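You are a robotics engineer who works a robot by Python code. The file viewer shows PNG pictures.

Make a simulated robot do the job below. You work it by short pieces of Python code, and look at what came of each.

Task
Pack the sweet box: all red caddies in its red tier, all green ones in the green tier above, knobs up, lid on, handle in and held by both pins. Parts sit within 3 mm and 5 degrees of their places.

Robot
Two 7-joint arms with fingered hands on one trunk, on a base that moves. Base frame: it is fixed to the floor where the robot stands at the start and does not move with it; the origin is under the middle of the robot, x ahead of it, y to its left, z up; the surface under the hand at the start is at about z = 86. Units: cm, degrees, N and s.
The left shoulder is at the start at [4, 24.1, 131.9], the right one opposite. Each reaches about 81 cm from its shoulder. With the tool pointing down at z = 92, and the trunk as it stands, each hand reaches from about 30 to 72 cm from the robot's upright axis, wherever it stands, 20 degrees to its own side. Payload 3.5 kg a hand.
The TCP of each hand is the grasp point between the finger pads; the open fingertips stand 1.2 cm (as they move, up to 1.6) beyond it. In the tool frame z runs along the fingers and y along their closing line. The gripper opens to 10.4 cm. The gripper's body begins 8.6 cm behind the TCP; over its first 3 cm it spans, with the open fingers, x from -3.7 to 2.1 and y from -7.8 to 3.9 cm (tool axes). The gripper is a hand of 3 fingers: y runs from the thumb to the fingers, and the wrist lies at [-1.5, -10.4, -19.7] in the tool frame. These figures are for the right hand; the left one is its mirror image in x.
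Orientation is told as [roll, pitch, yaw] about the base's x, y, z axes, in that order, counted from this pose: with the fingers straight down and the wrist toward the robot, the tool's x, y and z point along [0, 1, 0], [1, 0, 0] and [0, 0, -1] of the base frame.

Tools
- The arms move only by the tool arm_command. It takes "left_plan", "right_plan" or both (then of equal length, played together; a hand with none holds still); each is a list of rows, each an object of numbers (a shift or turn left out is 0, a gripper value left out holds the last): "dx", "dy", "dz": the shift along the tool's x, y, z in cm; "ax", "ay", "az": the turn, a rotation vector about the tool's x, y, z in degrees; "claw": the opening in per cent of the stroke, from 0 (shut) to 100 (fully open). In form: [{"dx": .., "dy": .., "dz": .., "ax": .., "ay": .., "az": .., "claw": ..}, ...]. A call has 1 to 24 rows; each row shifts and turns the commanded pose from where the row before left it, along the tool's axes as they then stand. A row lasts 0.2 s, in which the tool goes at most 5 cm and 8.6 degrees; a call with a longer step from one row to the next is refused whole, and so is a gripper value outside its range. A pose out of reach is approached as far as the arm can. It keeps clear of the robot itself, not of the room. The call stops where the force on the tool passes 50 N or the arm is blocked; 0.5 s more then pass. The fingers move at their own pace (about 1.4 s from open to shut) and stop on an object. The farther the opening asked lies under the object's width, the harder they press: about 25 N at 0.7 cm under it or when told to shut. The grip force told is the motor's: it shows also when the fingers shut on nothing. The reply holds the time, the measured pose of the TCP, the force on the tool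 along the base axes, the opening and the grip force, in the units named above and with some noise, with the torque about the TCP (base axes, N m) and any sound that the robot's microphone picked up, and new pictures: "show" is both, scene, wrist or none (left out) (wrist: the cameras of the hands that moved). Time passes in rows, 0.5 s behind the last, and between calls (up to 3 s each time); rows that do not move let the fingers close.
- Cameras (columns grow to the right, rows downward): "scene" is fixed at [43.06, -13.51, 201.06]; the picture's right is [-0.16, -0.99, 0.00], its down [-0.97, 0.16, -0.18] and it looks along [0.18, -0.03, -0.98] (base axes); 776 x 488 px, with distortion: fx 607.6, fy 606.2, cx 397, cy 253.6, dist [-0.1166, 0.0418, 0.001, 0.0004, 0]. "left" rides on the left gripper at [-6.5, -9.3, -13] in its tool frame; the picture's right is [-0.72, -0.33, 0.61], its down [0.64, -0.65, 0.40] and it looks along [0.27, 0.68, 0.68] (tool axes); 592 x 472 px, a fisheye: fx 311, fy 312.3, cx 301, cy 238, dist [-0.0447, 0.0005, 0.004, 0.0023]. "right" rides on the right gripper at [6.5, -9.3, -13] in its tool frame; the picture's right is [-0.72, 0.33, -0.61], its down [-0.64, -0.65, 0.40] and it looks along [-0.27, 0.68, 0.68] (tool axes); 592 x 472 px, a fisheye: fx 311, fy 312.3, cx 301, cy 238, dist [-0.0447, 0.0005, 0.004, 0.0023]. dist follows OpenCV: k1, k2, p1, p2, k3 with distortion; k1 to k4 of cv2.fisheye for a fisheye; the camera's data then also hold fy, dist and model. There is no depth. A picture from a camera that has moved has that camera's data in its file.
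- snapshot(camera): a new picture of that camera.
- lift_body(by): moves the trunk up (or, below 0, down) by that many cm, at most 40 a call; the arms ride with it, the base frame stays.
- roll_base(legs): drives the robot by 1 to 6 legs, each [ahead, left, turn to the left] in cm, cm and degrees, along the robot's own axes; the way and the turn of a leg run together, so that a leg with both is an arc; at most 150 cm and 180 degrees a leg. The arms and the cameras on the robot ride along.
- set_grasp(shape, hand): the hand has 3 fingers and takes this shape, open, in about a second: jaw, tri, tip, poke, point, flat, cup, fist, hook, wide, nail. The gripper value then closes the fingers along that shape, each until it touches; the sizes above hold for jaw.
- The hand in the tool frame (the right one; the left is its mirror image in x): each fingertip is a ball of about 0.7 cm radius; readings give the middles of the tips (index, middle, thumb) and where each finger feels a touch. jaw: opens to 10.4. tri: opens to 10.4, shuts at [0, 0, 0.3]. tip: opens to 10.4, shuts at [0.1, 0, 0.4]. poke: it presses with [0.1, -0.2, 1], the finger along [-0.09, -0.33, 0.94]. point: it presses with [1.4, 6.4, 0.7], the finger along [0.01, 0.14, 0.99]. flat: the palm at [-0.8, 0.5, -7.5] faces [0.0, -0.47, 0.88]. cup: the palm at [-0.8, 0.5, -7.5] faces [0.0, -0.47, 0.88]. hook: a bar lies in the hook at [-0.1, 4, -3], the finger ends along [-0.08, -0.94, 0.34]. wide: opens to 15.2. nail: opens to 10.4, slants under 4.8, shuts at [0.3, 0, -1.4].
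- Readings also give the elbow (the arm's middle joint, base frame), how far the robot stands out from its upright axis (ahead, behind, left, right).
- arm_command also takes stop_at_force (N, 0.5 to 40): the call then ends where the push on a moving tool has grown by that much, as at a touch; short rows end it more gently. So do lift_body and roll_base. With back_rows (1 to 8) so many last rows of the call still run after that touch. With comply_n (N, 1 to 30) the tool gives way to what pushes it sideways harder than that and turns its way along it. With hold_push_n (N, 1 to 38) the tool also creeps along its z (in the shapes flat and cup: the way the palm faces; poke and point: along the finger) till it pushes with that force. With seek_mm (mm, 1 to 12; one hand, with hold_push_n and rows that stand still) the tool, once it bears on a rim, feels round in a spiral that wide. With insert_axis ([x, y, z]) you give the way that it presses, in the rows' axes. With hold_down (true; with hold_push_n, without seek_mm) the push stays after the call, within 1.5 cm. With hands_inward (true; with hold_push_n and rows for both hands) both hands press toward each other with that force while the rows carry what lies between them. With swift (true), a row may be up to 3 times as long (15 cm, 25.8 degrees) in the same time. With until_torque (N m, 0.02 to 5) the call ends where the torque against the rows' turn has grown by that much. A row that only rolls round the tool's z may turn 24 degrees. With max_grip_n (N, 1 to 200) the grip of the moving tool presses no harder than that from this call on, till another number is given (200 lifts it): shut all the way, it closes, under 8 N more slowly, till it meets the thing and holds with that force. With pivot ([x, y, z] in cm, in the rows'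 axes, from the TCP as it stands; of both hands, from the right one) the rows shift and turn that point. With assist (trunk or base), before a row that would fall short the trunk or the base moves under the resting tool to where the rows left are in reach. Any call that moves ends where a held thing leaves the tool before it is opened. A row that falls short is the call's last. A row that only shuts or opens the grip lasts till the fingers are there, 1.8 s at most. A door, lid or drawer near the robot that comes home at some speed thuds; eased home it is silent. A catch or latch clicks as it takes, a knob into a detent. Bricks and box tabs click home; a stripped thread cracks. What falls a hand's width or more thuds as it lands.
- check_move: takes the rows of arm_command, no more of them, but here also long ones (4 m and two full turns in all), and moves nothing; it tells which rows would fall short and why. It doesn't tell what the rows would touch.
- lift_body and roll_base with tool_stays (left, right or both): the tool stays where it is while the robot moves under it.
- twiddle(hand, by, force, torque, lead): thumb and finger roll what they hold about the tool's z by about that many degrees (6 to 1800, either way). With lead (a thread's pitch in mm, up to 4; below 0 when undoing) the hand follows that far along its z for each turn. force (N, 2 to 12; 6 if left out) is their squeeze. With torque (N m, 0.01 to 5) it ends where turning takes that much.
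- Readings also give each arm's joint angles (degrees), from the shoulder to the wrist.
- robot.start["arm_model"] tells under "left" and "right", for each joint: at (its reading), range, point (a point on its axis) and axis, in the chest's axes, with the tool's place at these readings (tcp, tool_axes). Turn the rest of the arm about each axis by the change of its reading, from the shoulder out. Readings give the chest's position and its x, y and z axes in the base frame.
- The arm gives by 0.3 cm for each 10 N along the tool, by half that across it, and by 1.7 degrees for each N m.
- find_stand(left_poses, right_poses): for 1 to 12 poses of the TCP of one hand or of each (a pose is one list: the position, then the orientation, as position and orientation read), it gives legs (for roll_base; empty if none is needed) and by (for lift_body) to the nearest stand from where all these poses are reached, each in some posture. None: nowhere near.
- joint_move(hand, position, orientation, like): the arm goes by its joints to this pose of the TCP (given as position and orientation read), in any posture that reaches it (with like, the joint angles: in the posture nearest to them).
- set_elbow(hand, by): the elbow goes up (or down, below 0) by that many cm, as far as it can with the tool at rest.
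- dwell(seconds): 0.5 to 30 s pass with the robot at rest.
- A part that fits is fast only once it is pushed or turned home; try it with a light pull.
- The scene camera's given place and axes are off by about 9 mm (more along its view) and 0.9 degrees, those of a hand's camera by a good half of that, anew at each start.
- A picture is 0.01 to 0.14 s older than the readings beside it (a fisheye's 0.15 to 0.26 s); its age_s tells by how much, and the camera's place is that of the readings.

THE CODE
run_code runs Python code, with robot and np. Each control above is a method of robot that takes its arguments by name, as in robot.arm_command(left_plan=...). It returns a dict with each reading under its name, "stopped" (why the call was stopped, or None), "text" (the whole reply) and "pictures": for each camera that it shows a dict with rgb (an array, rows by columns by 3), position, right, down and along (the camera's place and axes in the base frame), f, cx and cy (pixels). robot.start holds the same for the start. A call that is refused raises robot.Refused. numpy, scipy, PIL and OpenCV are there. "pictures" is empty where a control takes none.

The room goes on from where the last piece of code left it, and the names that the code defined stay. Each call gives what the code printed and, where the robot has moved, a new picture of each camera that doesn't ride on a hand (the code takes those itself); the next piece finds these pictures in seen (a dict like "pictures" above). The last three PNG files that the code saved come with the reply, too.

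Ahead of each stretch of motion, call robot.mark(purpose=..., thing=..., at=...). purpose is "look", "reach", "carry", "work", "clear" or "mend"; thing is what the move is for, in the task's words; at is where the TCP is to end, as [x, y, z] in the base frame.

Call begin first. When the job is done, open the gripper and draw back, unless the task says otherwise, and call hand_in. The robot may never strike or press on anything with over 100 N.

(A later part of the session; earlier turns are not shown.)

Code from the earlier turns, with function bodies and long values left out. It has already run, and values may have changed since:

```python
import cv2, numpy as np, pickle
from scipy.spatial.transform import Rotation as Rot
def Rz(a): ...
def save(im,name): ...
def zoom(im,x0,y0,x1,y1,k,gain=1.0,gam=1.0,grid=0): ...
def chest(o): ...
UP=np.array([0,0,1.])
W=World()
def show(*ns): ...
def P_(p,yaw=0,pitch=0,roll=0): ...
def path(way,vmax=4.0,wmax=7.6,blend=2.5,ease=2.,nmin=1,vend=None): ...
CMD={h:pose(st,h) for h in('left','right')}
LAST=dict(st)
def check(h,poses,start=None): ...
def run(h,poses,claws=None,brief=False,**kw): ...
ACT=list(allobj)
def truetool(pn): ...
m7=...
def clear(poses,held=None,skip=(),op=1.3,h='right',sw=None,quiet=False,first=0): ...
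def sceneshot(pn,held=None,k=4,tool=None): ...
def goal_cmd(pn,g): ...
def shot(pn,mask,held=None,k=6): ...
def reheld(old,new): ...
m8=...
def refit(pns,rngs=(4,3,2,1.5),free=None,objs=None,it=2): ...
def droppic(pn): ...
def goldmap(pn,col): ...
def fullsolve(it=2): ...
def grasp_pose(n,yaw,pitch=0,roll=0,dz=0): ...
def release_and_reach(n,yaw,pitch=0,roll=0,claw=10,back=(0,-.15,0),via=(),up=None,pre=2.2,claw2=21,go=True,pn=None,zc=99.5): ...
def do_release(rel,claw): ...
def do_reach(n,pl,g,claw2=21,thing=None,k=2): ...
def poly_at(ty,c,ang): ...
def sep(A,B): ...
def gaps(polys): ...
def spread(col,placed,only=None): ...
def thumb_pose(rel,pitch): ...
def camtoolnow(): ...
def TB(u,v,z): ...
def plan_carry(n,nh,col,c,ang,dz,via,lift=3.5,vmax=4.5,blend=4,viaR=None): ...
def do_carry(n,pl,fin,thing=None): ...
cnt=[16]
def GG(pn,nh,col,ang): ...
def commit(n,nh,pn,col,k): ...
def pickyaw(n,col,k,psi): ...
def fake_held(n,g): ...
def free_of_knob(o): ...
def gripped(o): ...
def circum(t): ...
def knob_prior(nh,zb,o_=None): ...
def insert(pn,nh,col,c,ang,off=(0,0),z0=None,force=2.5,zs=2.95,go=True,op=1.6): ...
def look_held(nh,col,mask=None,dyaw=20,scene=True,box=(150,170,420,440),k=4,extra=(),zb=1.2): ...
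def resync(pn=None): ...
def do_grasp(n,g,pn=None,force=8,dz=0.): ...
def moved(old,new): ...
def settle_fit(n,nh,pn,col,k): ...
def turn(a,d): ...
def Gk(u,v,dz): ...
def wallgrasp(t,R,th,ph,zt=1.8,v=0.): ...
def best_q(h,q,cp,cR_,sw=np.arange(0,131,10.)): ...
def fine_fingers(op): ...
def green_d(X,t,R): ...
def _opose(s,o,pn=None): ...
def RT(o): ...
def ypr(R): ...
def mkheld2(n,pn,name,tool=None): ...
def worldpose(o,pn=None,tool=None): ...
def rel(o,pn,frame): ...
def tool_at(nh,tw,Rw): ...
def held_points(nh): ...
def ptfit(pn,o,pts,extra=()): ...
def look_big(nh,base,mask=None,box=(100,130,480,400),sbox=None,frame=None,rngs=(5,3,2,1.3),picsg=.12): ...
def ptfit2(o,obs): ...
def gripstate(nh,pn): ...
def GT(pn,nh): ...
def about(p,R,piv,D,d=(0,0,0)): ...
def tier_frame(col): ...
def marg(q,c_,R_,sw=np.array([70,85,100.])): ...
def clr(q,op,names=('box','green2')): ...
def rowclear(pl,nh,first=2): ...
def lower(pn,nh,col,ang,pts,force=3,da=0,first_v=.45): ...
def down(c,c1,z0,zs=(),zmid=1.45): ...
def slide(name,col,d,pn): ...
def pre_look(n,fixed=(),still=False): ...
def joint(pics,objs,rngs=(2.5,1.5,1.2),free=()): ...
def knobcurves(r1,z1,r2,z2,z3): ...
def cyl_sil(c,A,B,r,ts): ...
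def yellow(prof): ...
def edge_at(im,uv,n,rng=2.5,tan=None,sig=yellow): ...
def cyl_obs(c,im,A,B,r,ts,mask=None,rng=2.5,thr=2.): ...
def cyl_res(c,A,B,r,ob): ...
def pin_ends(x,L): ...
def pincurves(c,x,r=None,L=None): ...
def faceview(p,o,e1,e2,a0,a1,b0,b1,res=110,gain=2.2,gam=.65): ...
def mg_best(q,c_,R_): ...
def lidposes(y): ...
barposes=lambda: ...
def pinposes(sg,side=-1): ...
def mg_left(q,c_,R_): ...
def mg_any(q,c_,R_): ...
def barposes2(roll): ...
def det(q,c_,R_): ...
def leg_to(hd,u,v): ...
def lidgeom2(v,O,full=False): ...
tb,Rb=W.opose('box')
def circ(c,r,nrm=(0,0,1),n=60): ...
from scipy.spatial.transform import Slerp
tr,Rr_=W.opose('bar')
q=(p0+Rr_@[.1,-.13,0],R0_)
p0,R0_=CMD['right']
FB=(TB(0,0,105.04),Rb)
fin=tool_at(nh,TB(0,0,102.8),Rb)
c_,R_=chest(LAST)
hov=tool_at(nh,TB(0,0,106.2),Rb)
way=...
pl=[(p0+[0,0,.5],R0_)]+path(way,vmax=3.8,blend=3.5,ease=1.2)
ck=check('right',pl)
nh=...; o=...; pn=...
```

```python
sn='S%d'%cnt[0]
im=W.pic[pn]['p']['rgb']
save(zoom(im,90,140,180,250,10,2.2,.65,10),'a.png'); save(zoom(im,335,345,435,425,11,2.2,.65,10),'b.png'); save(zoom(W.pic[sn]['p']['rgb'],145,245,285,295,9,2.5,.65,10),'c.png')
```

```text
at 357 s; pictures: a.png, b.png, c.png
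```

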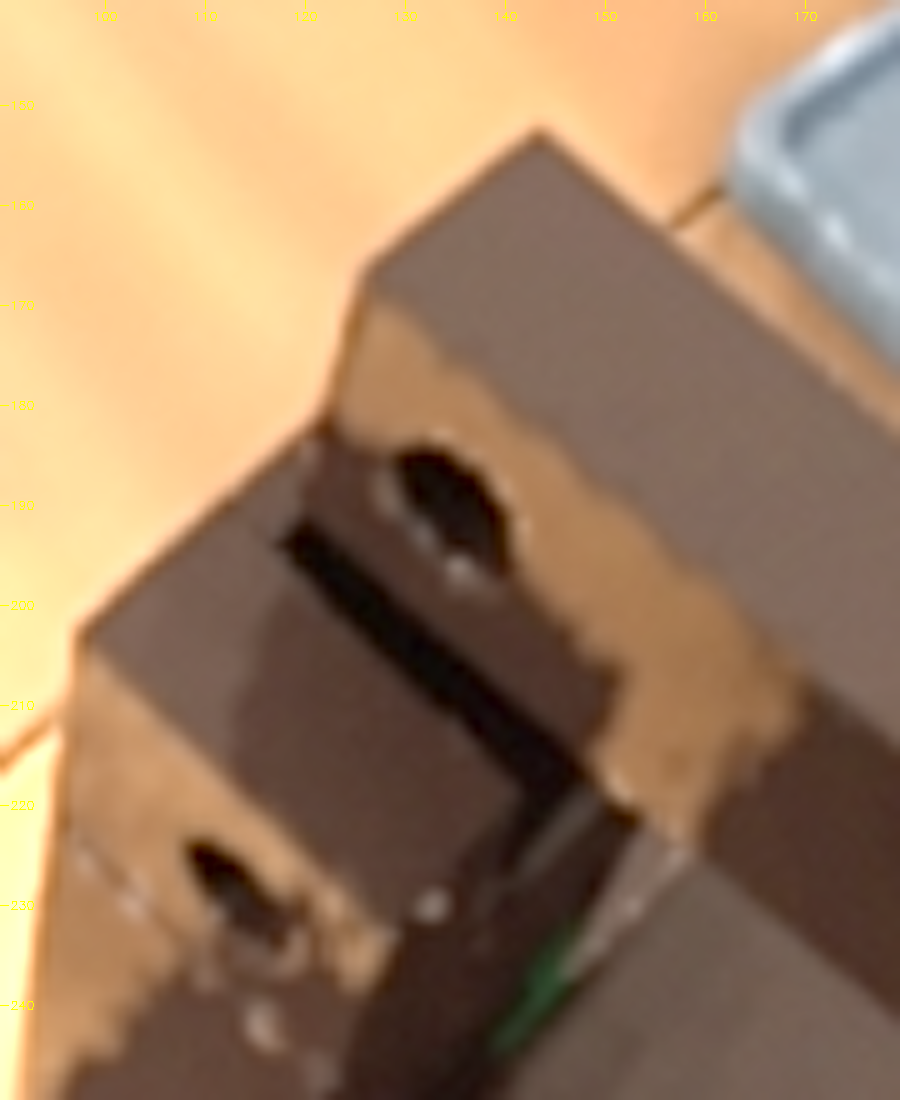

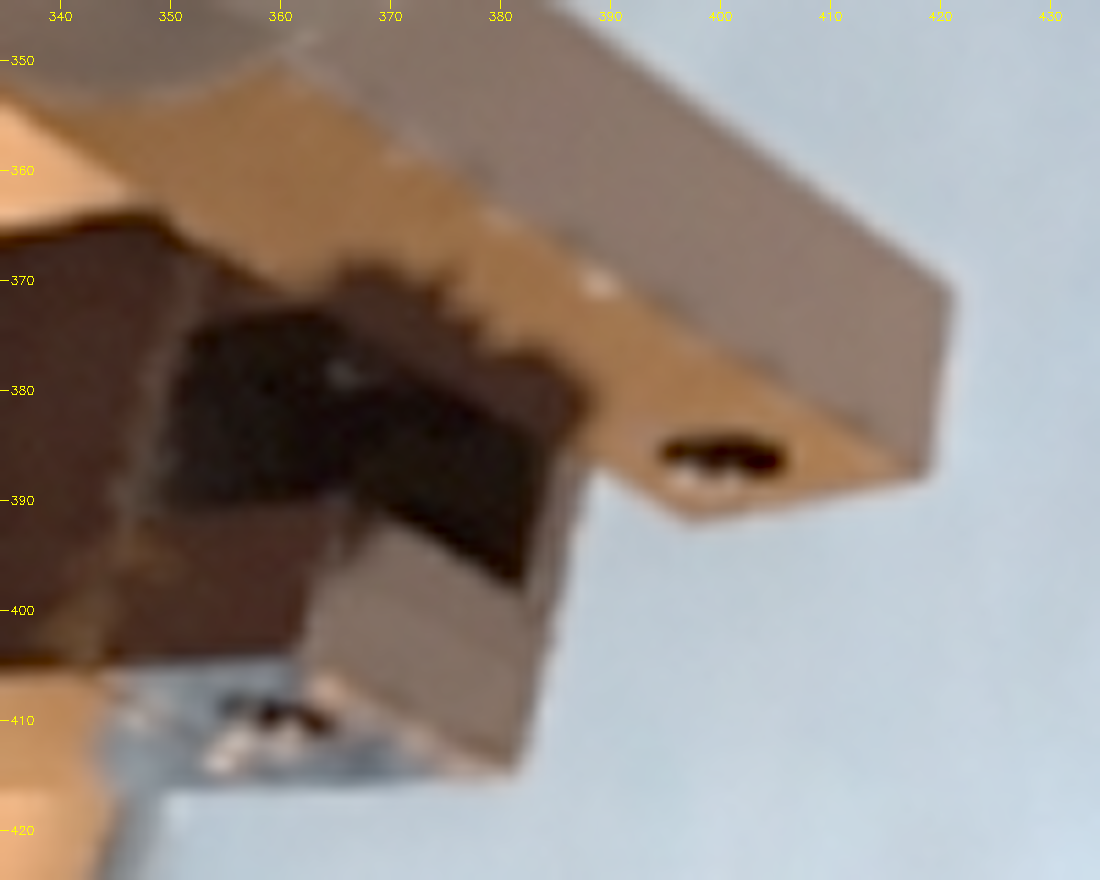

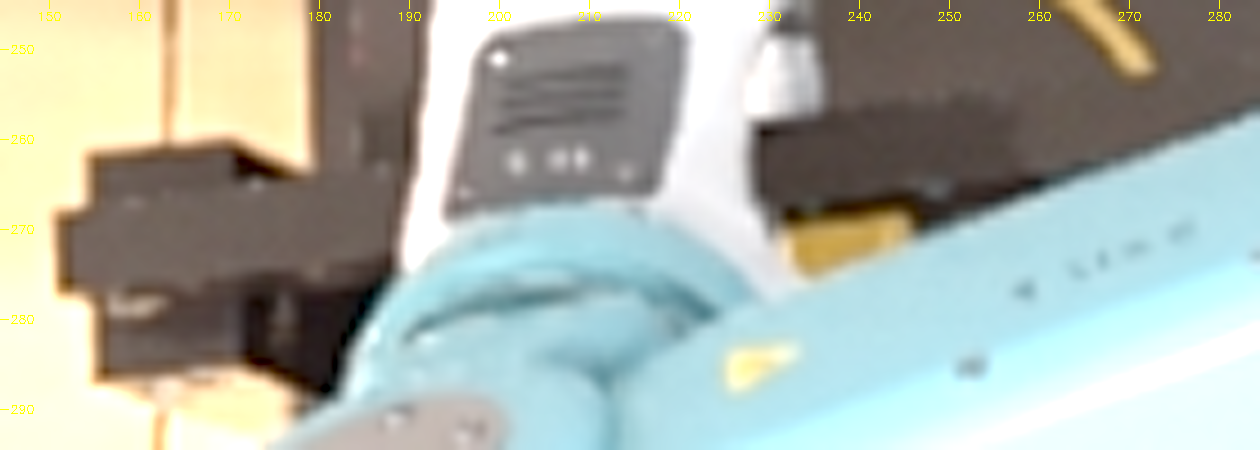

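```python
hw,hl,hh=W.v['bar']
W.v['pose:'+nh]=W.v['pose:barh'].copy()
for k in [k for k in W.obs if k[1]==nh]: del W.obs[k]
print(ptfit2(nh,{pn:[((hw,hl,hh),(143.5,152.0)),((-hw,hl,hh),(125.3,166.8)),((hw,-hl,hh),(421.5,370.8)),((-hw,-hl,hh),(419.2,388)),((-hw,-hl,0),(397.5,392.3))],sn:[((hw,hl,hh),(150.6,267.8)),((-hw,hl,hh),(151.2,277.0))]}))
print(W.v['pose:barh'],W.v['pose:'+nh],rel(nh,pn,FB))
refit([pn,sn],(1.5,1.2),free=['pose:'+nh],objs=[nh]); show('pose:'+nh); print(rel(nh,pn,FB))
save(W.draw(pn,(90,140,440,425),4,1.6,.7),'a.png'); save(W.draw(sn,(145,245,315,295),8,2.2,.65),'b.png')
```

```text
[ 0.1  0.1  0.1  0.2 -0.  -0.1  0.1  0.1 -0.1 -0.  -0.4 -0.2 -0.6  0.1 -0.1 -0.   0.   0.1 -0.1  0.1]
[-0.02 -0.04 -1.58  0.    0.    0.  ] [-0.12 -0.11 -1.56  1.79 -1.37  1.61] (array([ 0.07, -0.07,  1.19]), np.float64(1.64), array([-1.33,  1.09]))
pose:barh91 [-0.1  -0.09 -1.57  1.74 -1.35  0.49] +- [0.02 0.02 0.03 0.14 0.21 0.68]
(array([ 0.09, -0.05,  1.19]), np.float64(1.59), array([-1.31, -0.03]))
at 357 s; pictures: a.png, b.png
```

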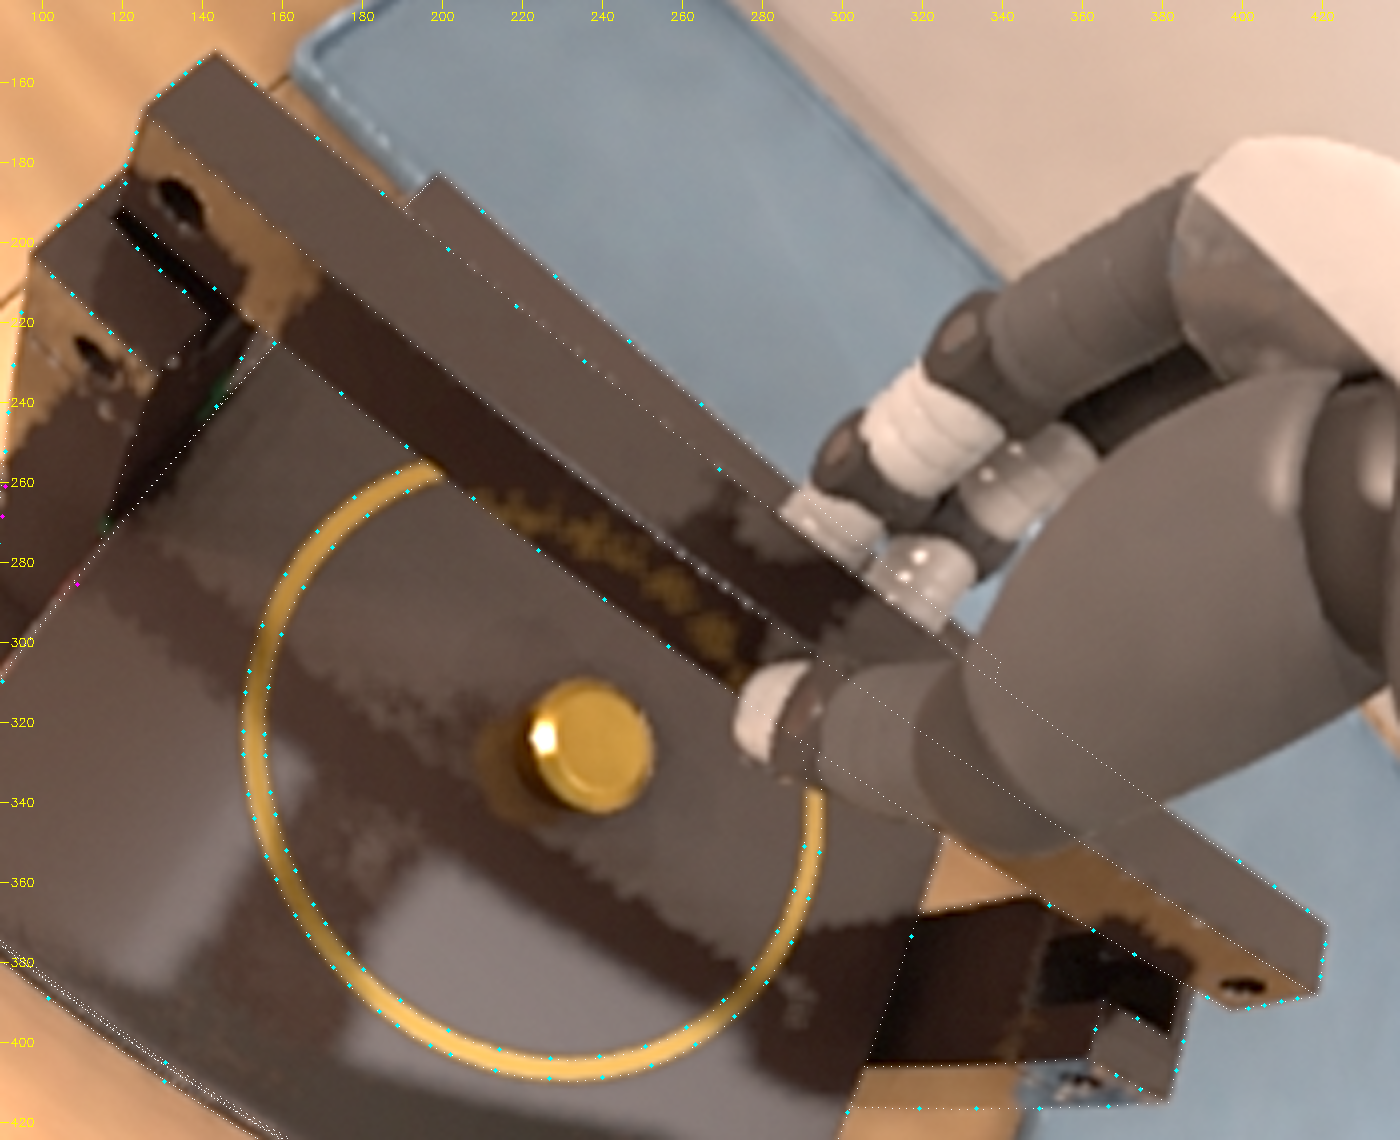

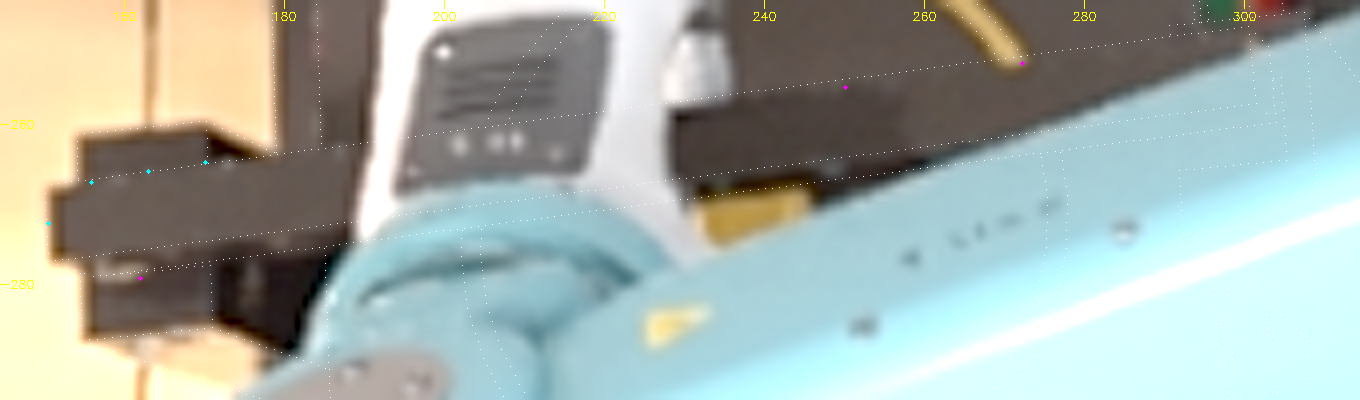

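```python
def Rx_(a): return Rot.from_euler('x',a,degrees=True).as_matrix()
g=goal_cmd(pn,tool_at(nh,TB(0,0,105.04+.45),Rb@Rz(.15)@Rx_(-1.0))); p0,R0_=CMD['right']
print(g[0]-p0, np.degrees(Rot.from_matrix(g[1]@R0_.T).as_rotvec()))
sl=Slerp([0,1],Rot.from_matrix([R0_,g[1]]))
pl=[(p0+(g[0]-p0)*f,sl(f).as_matrix()) for f in (.4,.8,1)]
o=run('right',pl+[pl[-1]]*3)
def look_bar(nh,rngs=(2,1.5,1.2)):
    cnt[0]+=1; pn='R%d'%cnt[0]; sn='S%d'%cnt[0]; new=reheld(nh,'barh%d'%cnt[0]); shot(pn,m7|m8,new,k=8); W.sg['pic:'+pn][:]=.12
    refit([pn],(3,2,1.3),free=['pic:'+pn],objs=ACT)
    refit([pn],rngs,free=['pose:'+new],objs=[new]); print('wrist only',rel(new,pn,FB))
    sceneshot(sn,new,tool=truetool(pn),k=8); refit([sn],(1.2,),free=['pose:'+new],objs=[new]); refit([pn],(1.3,),free=['pose:'+new],objs=[new])
    show('pic:'+pn,'pose:'+new); print('rel',rel(new,pn,FB))
    t,R=worldpose(new,pn); print('ends',[(Rb.T@(t+R@[0,s*11.1,0]-FB[0])).round(2) for s in(1,-1)])
    save(W.draw(pn,(90,140,440,425),4,1.6,.7),'a.png'); save(W.draw(sn,(145,245,315,295),8,2.2,.65),'b.png')
    return pn,new
pn,nh=look_bar(nh)
```

```text
[-0.09  0.04 -0.74] [ 0.3  -0.02 -1.45]
right t 358.5 pos [ 63.75  11.12 107.14] ori [0.5, -0.4, -5.9] err [0.05 0.01 0.09] [ 0.11 -0.66 -0.1 ] F [-0.3, -0.1, -0.9] T [0.01, 0.0, -0.03] open 1.13 grip 10.4
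   q [114.2, 44.3, -88.9, 128.5, 70.1, -102.0, 103.1] elbow [56.04, -17.12, 124.93] tips [[0.93, 1.2, 0.46], [-0.94, 1.35, 0.38], [-0.02, -1.37, 0.3]]
    left_mean force : [0.09, 0.02, 0.2]
    right_mean force : [0.06, -0.03, -0.82]
    right_touch : [[0.87, 0.71, 0.45], [-0.85, 0.87, 0.35], [-0.04, -0.89, 0.34]]
    right joints allow a turn about the tool's z of : [110.0, -250.0]
wrist only (array([-0.01,  0.09,  0.4 ]), np.float64(-0.2), array([-1.22,  1.14]))
pic:R92 [-0.12  0.08  0.09  0.08 -0.04  0.  ] +- [0.03 0.02 0.02 0.06 0.06 0.04]
pose:barh92 [-0.08 -0.05 -1.62  1.41 -1.76  1.35] +- [0.02 0.02 0.03 0.16 0.23 0.69]
rel (array([-0.02,  0.08,  0.41]), np.float64(-0.13), array([-1.13,  0.85]))
ends [array([ 0.  , 11.17,  0.19]), array([ -0.04, -11.02,   0.63])]
at 359 s; pictures: scene, a.png, b.png
```

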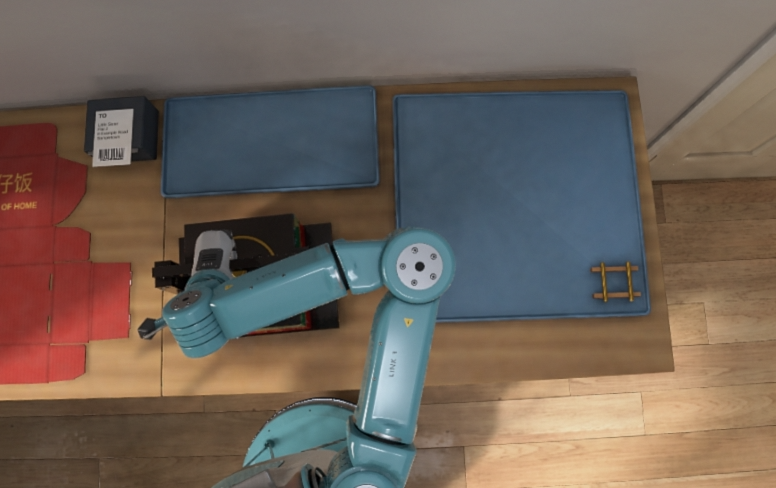

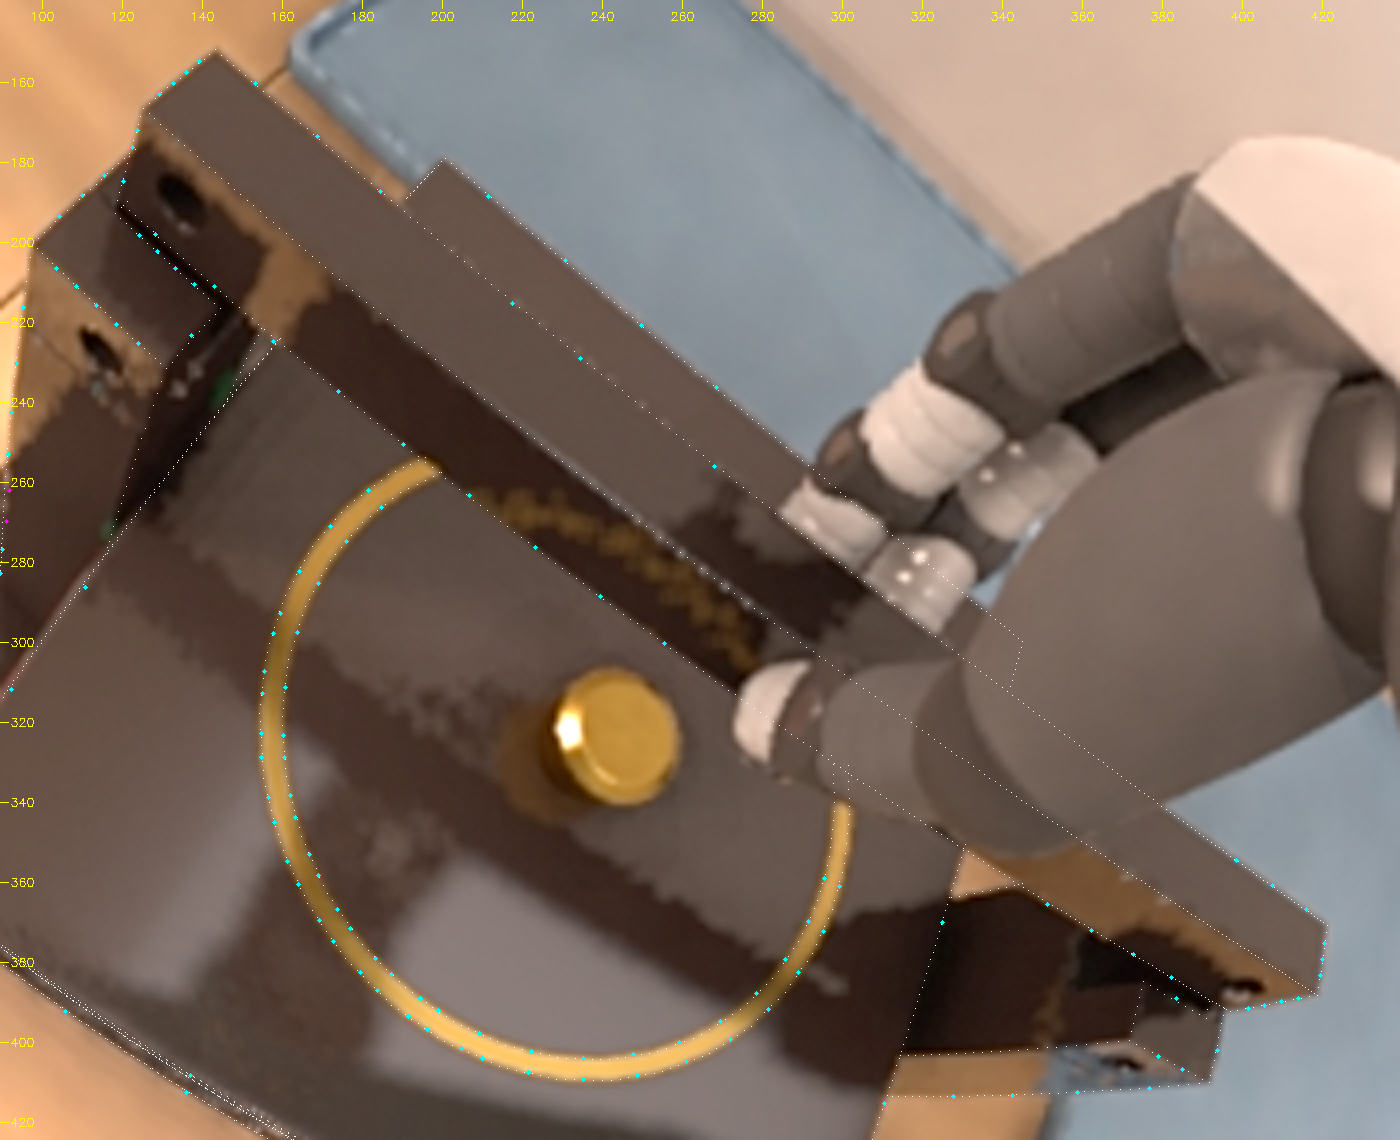

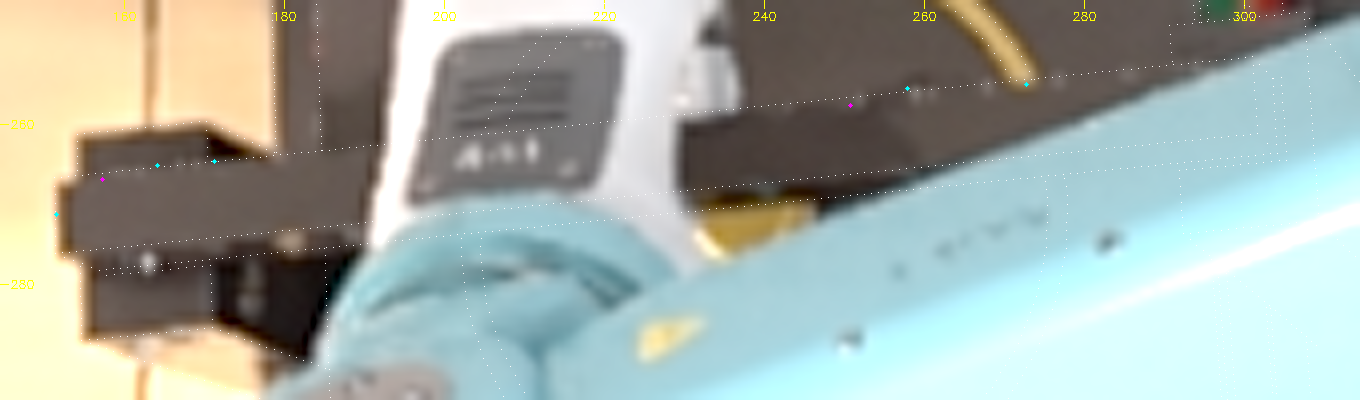

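```python
sn='S%d'%cnt[0]
from scipy.ndimage import map_coordinates
def prof_edge(pn_,X0,X1,n=81):
    """position (fraction 0..1) of the strongest luminance step between two world points"""
    c=W.cam(pn_); im=W.pic[pn_]['p']['rgb'].astype(float).mean(2); s=np.linspace(0,1,n); uv=c.proj(X0+(X1-X0)*s[:,None])
    L=map_coordinates(im,[uv[:,1],uv[:,0]],order=3); g_=np.abs(np.gradient(L)); i=np.argmax(g_); w=np.where(g_>g_[i]*.5,g_,0)*(abs(np.arange(n)-i)<n/3); return (w*s).sum()/w.sum()
def edge_u(pn_,u0,v,z,r=.4): return u0-r+2*r*prof_edge(pn_,TB(u0-r,v,z),TB(u0+r,v,z))
def edge_v(pn_,u,v0,z,r=.4): return v0-r+2*r*prof_edge(pn_,TB(u,v0-r,z),TB(u,v0+r,z))
for s_,n_ in (('S91','barh91'),('S92','barh92')):
    t,R=worldpose(n_,'R'+s_[1:]); e=Rb.T@(t+R@[0,11.95,2.13]-TB(0,0,0)); z=e[2]
    f_,n2=edge_u(s_,e[0]+.77,e[1],z),edge_u(s_,e[0]-.77,e[1],z)
    print(s_,'model',e.round(2),'seen far/near',round(f_,3),round(n2,3),'mid',round((f_+n2)/2,3),'end',edge_v(s_,e[0],e[1]+.22,z).round(3),'model end',round(e[1]+.22,3))
    print('  post far',np.mean([edge_u(s_,2.14,v,105.04) for v in(11,11.5,12,12.4)]).round(3),'near',np.mean([edge_u(s_,-2.14,v,105.04) for v in(12.3,12.45)]).round(3),'outer',np.mean([edge_v(s_,u,12.74,105.04) for u in(1.3,1.6,-1.4,-1.7)]).round(3))
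print('S88 slot far/near',[np.mean([edge_u('S88',s*.85,v,105.04) for v in(10.8,11.2,11.6)]).round(3) for s in(1,-1)],'end',np.mean([edge_v('S88',u,12.18,105.04,.3) for u in(-.3,0,.3)]).round(3))
print('S88 right slot far/near',[np.mean([edge_u('S88',s*.85,v,105.04) for v in(-10.8,-11.2,-11.6)]).round(3) for s in(1,-1)],'end',np.mean([edge_v('S88',u,-12.18,105.04,.3) for u in(-.3,0,.3)]).round(3))
save(zoom(W.pic[sn]['p']['rgb'],145,255,185,292,22,1.5,.8,5),'b.png')
save(W.draw(pn,(105,165,165,235),14,2.5,.6),'a.png');save(W.draw(pn,(355,365,425,420),14,2.5,.6),'c.png')
```

```text
S91 model [ -0.24  11.94 108.08] seen far/near 0.485 -1.087 mid -0.301 end 12.125 model end 12.164
  post far 2.127 near -2.219 outer 12.751
S92 model [  0.04  12.07 107.34] seen far/near 0.709 -0.871 mid -0.081 end 12.26 model end 12.285
  post far 2.126 near -2.222 outer 12.75
S88 slot far/near [np.float64(0.793), np.float64(-0.848)] end 12.195
S88 right slot far/near [np.float64(0.747), np.float64(-0.891)] end -12.25
at 359 s; pictures: b.png, a.png, c.png
```

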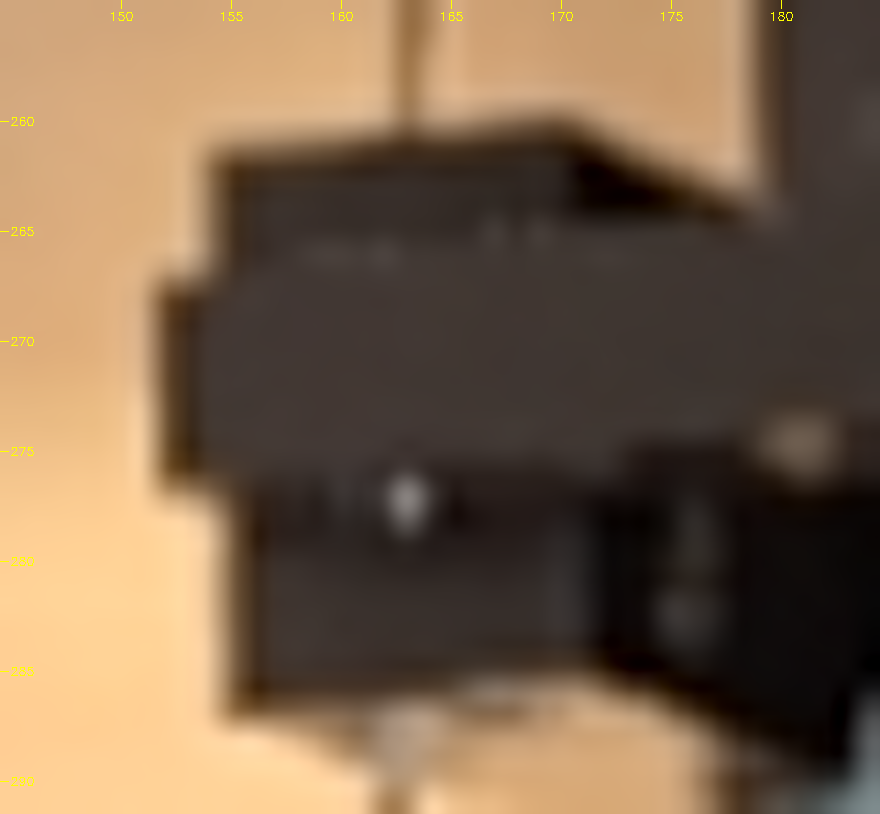

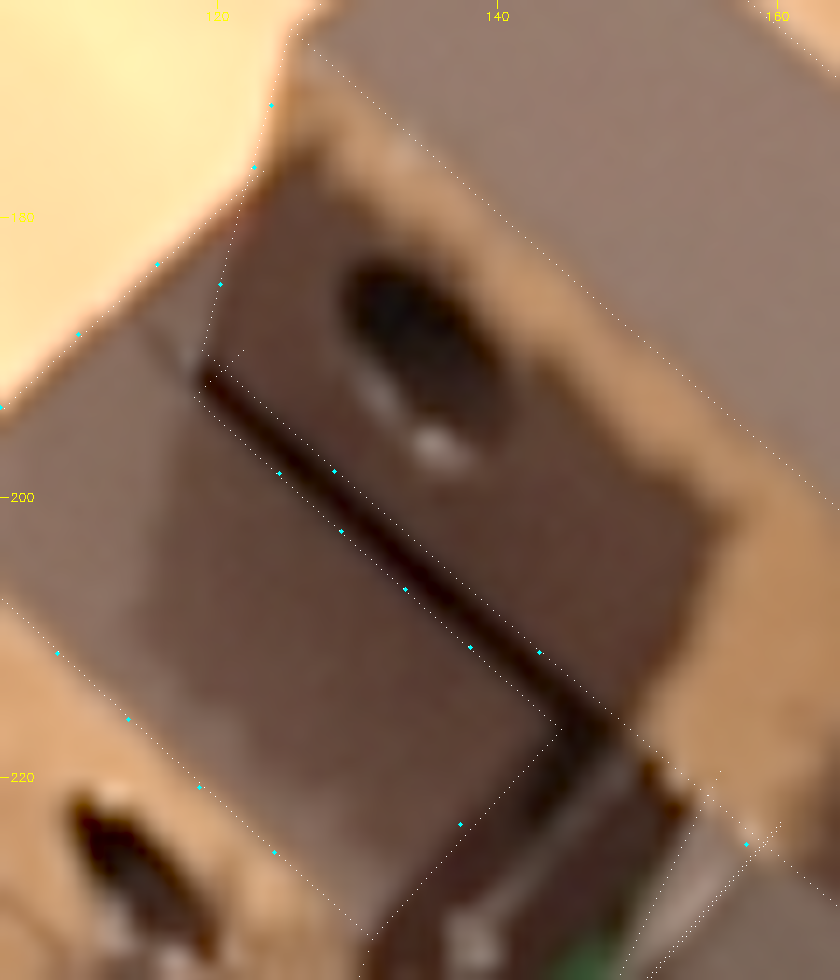

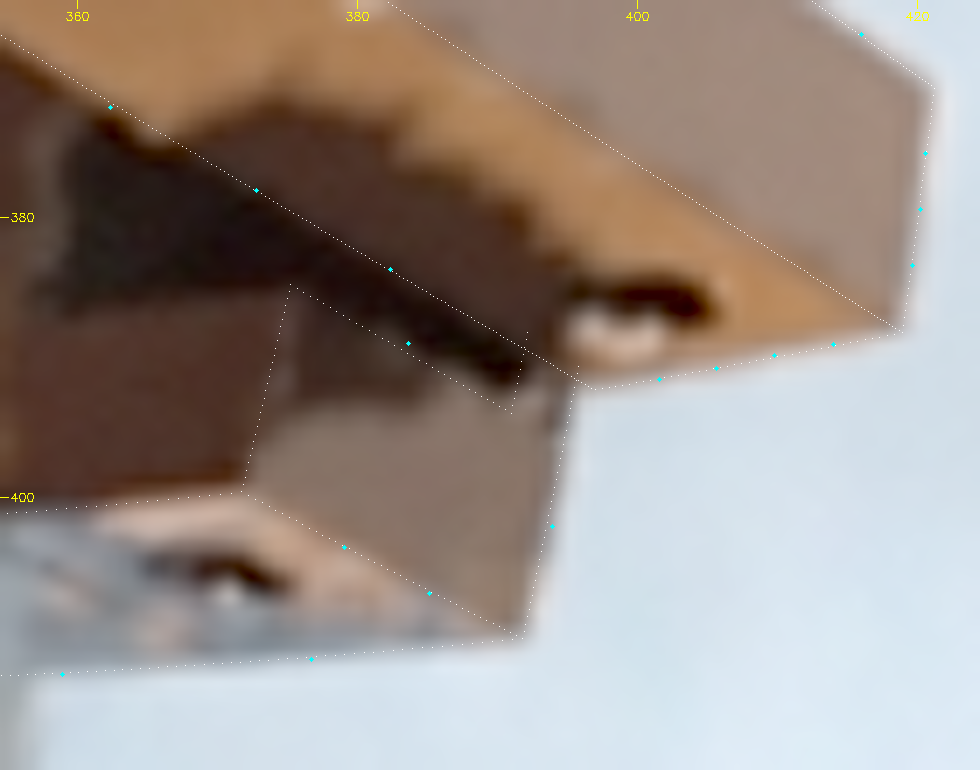

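```python
p0,R0_=CMD['right']; d=Rb@[.03,-.08,0]
pl=[(p0+d+[0,0,-dz],R0_) for dz in (.03,.2,.45,.7,.95)]
o=run('right',pl+[pl[-1]]*3,stop_at_force=3)
pn,nh=look_bar(nh,(3,2,1.2))
```

```text
right t 360.3 pos [ 63.9   10.89 106.16] ori [0.5, -0.3, -5.9] err [ 0.17 -0.14  0.06] [ 0.12 -0.56 -0.1 ] F [-0.5, -0.7, -0.5] T [0.01, -0.02, 0.01] open 1.13 grip 10.1
   q [113.1, 44.9, -89.6, 129.3, 68.8, -101.6, 103.5] elbow [56.34, -17.88, 124.31] tips [[0.93, 1.2, 0.46], [-0.94, 1.35, 0.38], [-0.02, -1.37, 0.3]]
    left_mean force : [0.2, -0.18, 0.25]
    right_mean force : [-0.19, -0.2, -0.5]
    right_touch : [[0.83, 0.71, 0.38], [-0.97, 0.84, 0.32], [0.03, -0.82, 0.31]]
    right joints allow a turn about the tool's z of : [110.0, -250.0]
wrist only (array([-0.11,  0.02, -0.32]), np.float64(-0.32), array([-3.05,  0.42]))
pic:R93 [ 0.06 -0.06 -0.04  0.1   0.01 -0.09] +- [0.02 0.02 0.01 0.06 0.05 0.04]
pose:barh93 [-0.15  0.17 -1.51  0.98 -3.93  1.21] +- [0.02 0.03 0.03 0.14 0.22 0.74]
rel (array([-0.09,  0.05, -0.36]), np.float64(-0.56), array([-3.36,  0.78]))
ends [array([ 0.01, 11.13, -1.01]), array([ -0.2 , -11.03,   0.29])]
at 360 s; pictures: scene, a.png, b.png
```

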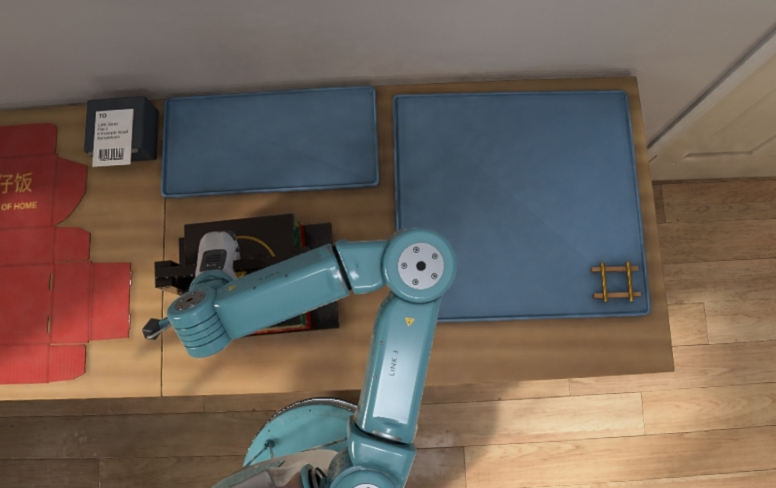

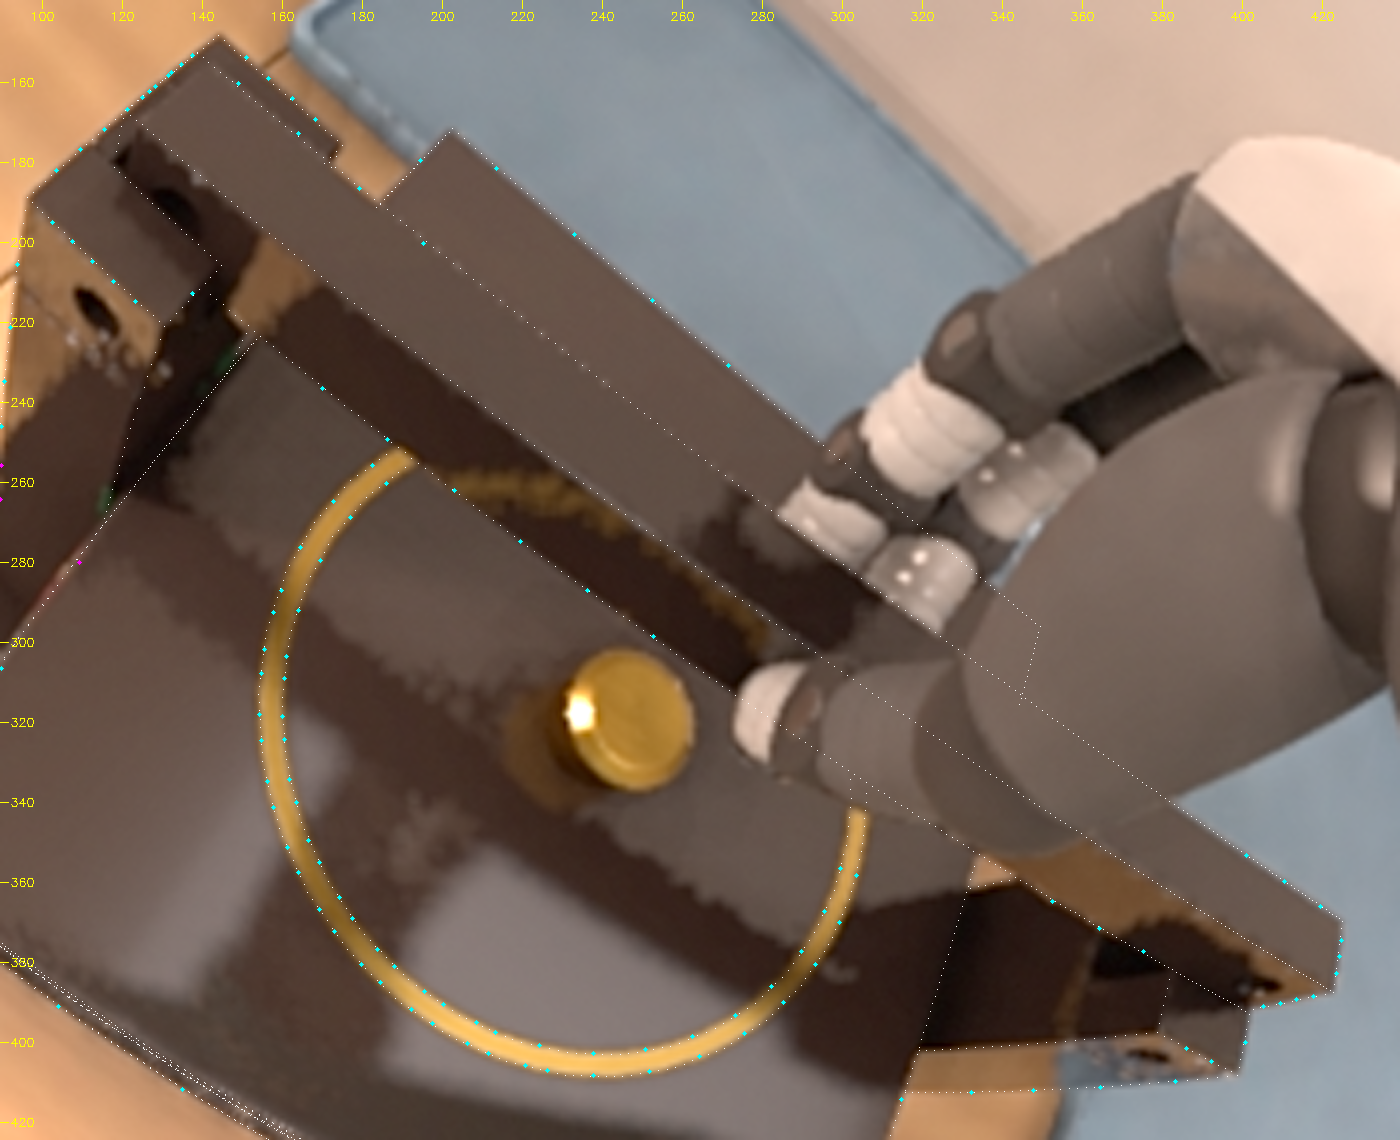

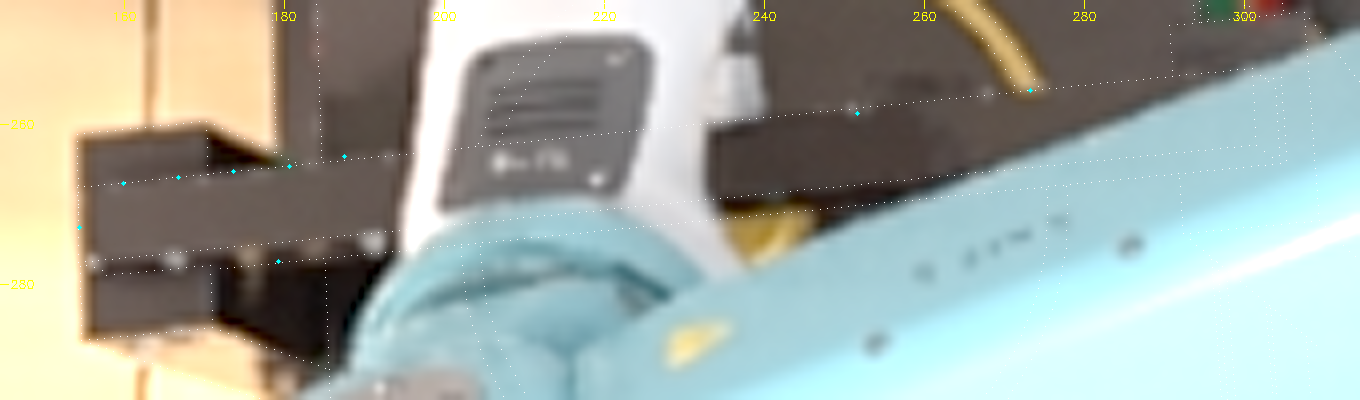

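```python
print(Rb.T@(truetool(pn)[0]-truetool('R92')[0]), Rb.T@(truetool(pn)[0]-FB[0]))
im=W.pic[pn]['p']['rgb']; sn='S%d'%cnt[0]
save(zoom(im,100,140,180,225,12,2.8,.7,10),'a.png'); save(zoom(im,355,360,430,415,15,2.6,.65,5),'c.png'); save(zoom(W.pic[sn]['p']['rgb'],145,255,185,292,22,3.5,.9,5),'b.png')
```

```text
[-0.01 -0.24 -0.88] [ 0.04 -0.14  1.15]
at 360 s; pictures: a.png, c.png, b.png
```

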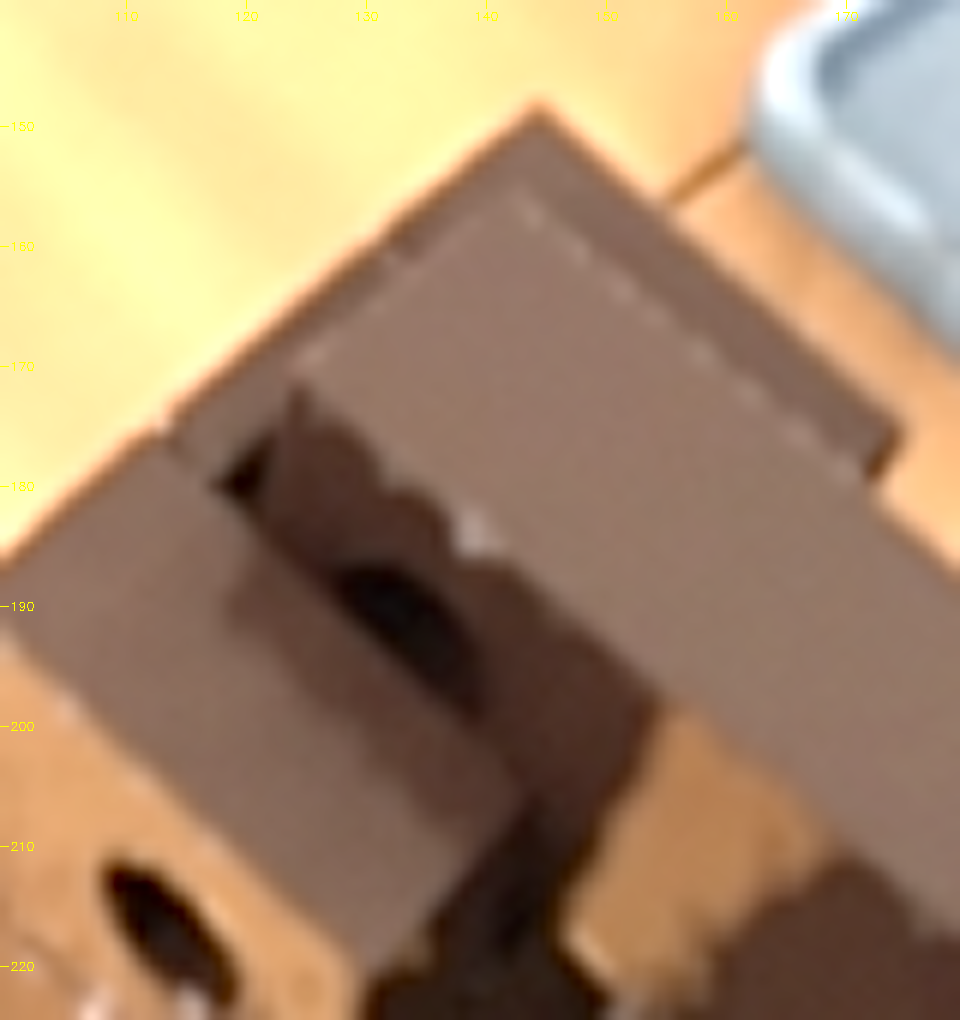

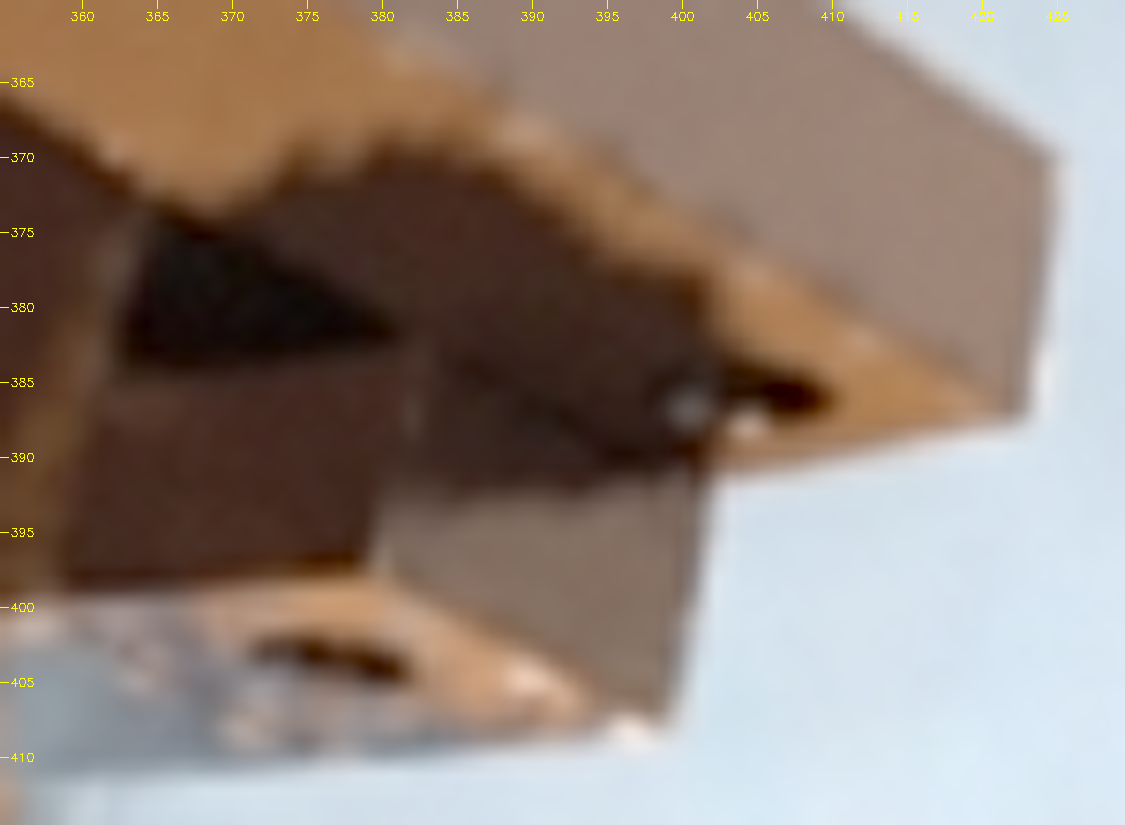

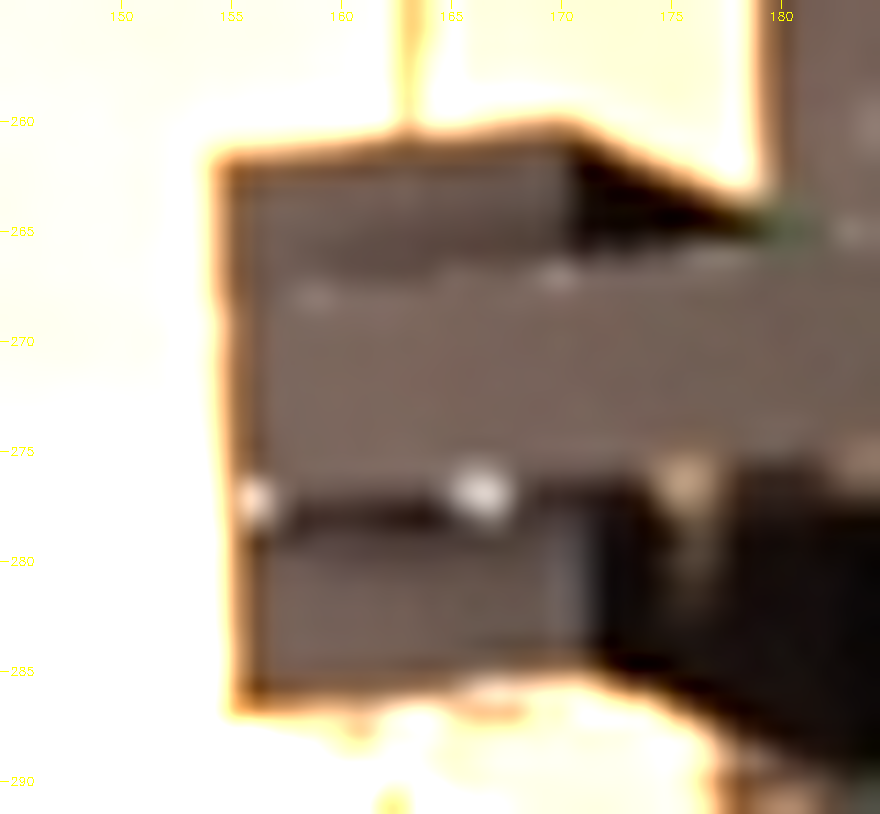

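```python
for k in [k for k in W.obs if k[1]==nh]: del W.obs[k]
print(ptfit2(nh,{pn:[((hw,hl,hh),(142.7,155.0)),((-hw,hl,hh),(124.0,170.0)),((hw,-hl,hh),(425.2,369.7)),((-hw,-hl,hh),(423,387.6)),((-hw,-hl,0),(401.3,391.8))]}))
print(W.v['pose:'+nh],rel(nh,pn,FB))
t,R=worldpose(nh,pn); print('ends',[(Rb.T@(t+R@[0,s*hl,0]-FB[0])).round(2) for s in(1,-1)])
cam=W.cam(pn)
def onplane(cam,uv,o,n):
    d=cam.ray(np.array(uv,float)); return cam.t+d*((o-cam.t)@n)/(d@n)
for uv in [(117.5,180),(121,182.5),(401.3,391.8),(381,382)]: print(uv,(Rb.T@(onplane(cam,uv,FB[0],UP)-FB[0])).round(2))
save(W.draw(pn,(100,140,180,225),12,2.5,.7),'a.png'); save(W.draw(pn,(355,360,430,415),15,2.5,.65),'c.png')
```

```text
[-0.3 -0.1  0.3  0.   0.1  0.2  0.1 -0.1 -0.1 -0.   0.  -0.2  0.   0.   0.1 -0. ]
[-0.13 -0.17 -1.48  1.92 -2.63  1.03] (array([-0.08, -0.29, -0.33]), np.float64(0.38), array([-2.06,  0.56]))
ends [array([-0.16, 11.88, -0.77]), array([  0.  , -12.45,   0.1 ])]
(117.5, 180) [-0.81 12.27  0.  ]
(121, 182.5) [-0.77 12.    0.  ]
(401.3, 391.8) [ -0.7  -12.62   0.  ]
(381, 382) [-0.89 -9.84  0.  ]
at 360 s; pictures: a.png, c.png
```

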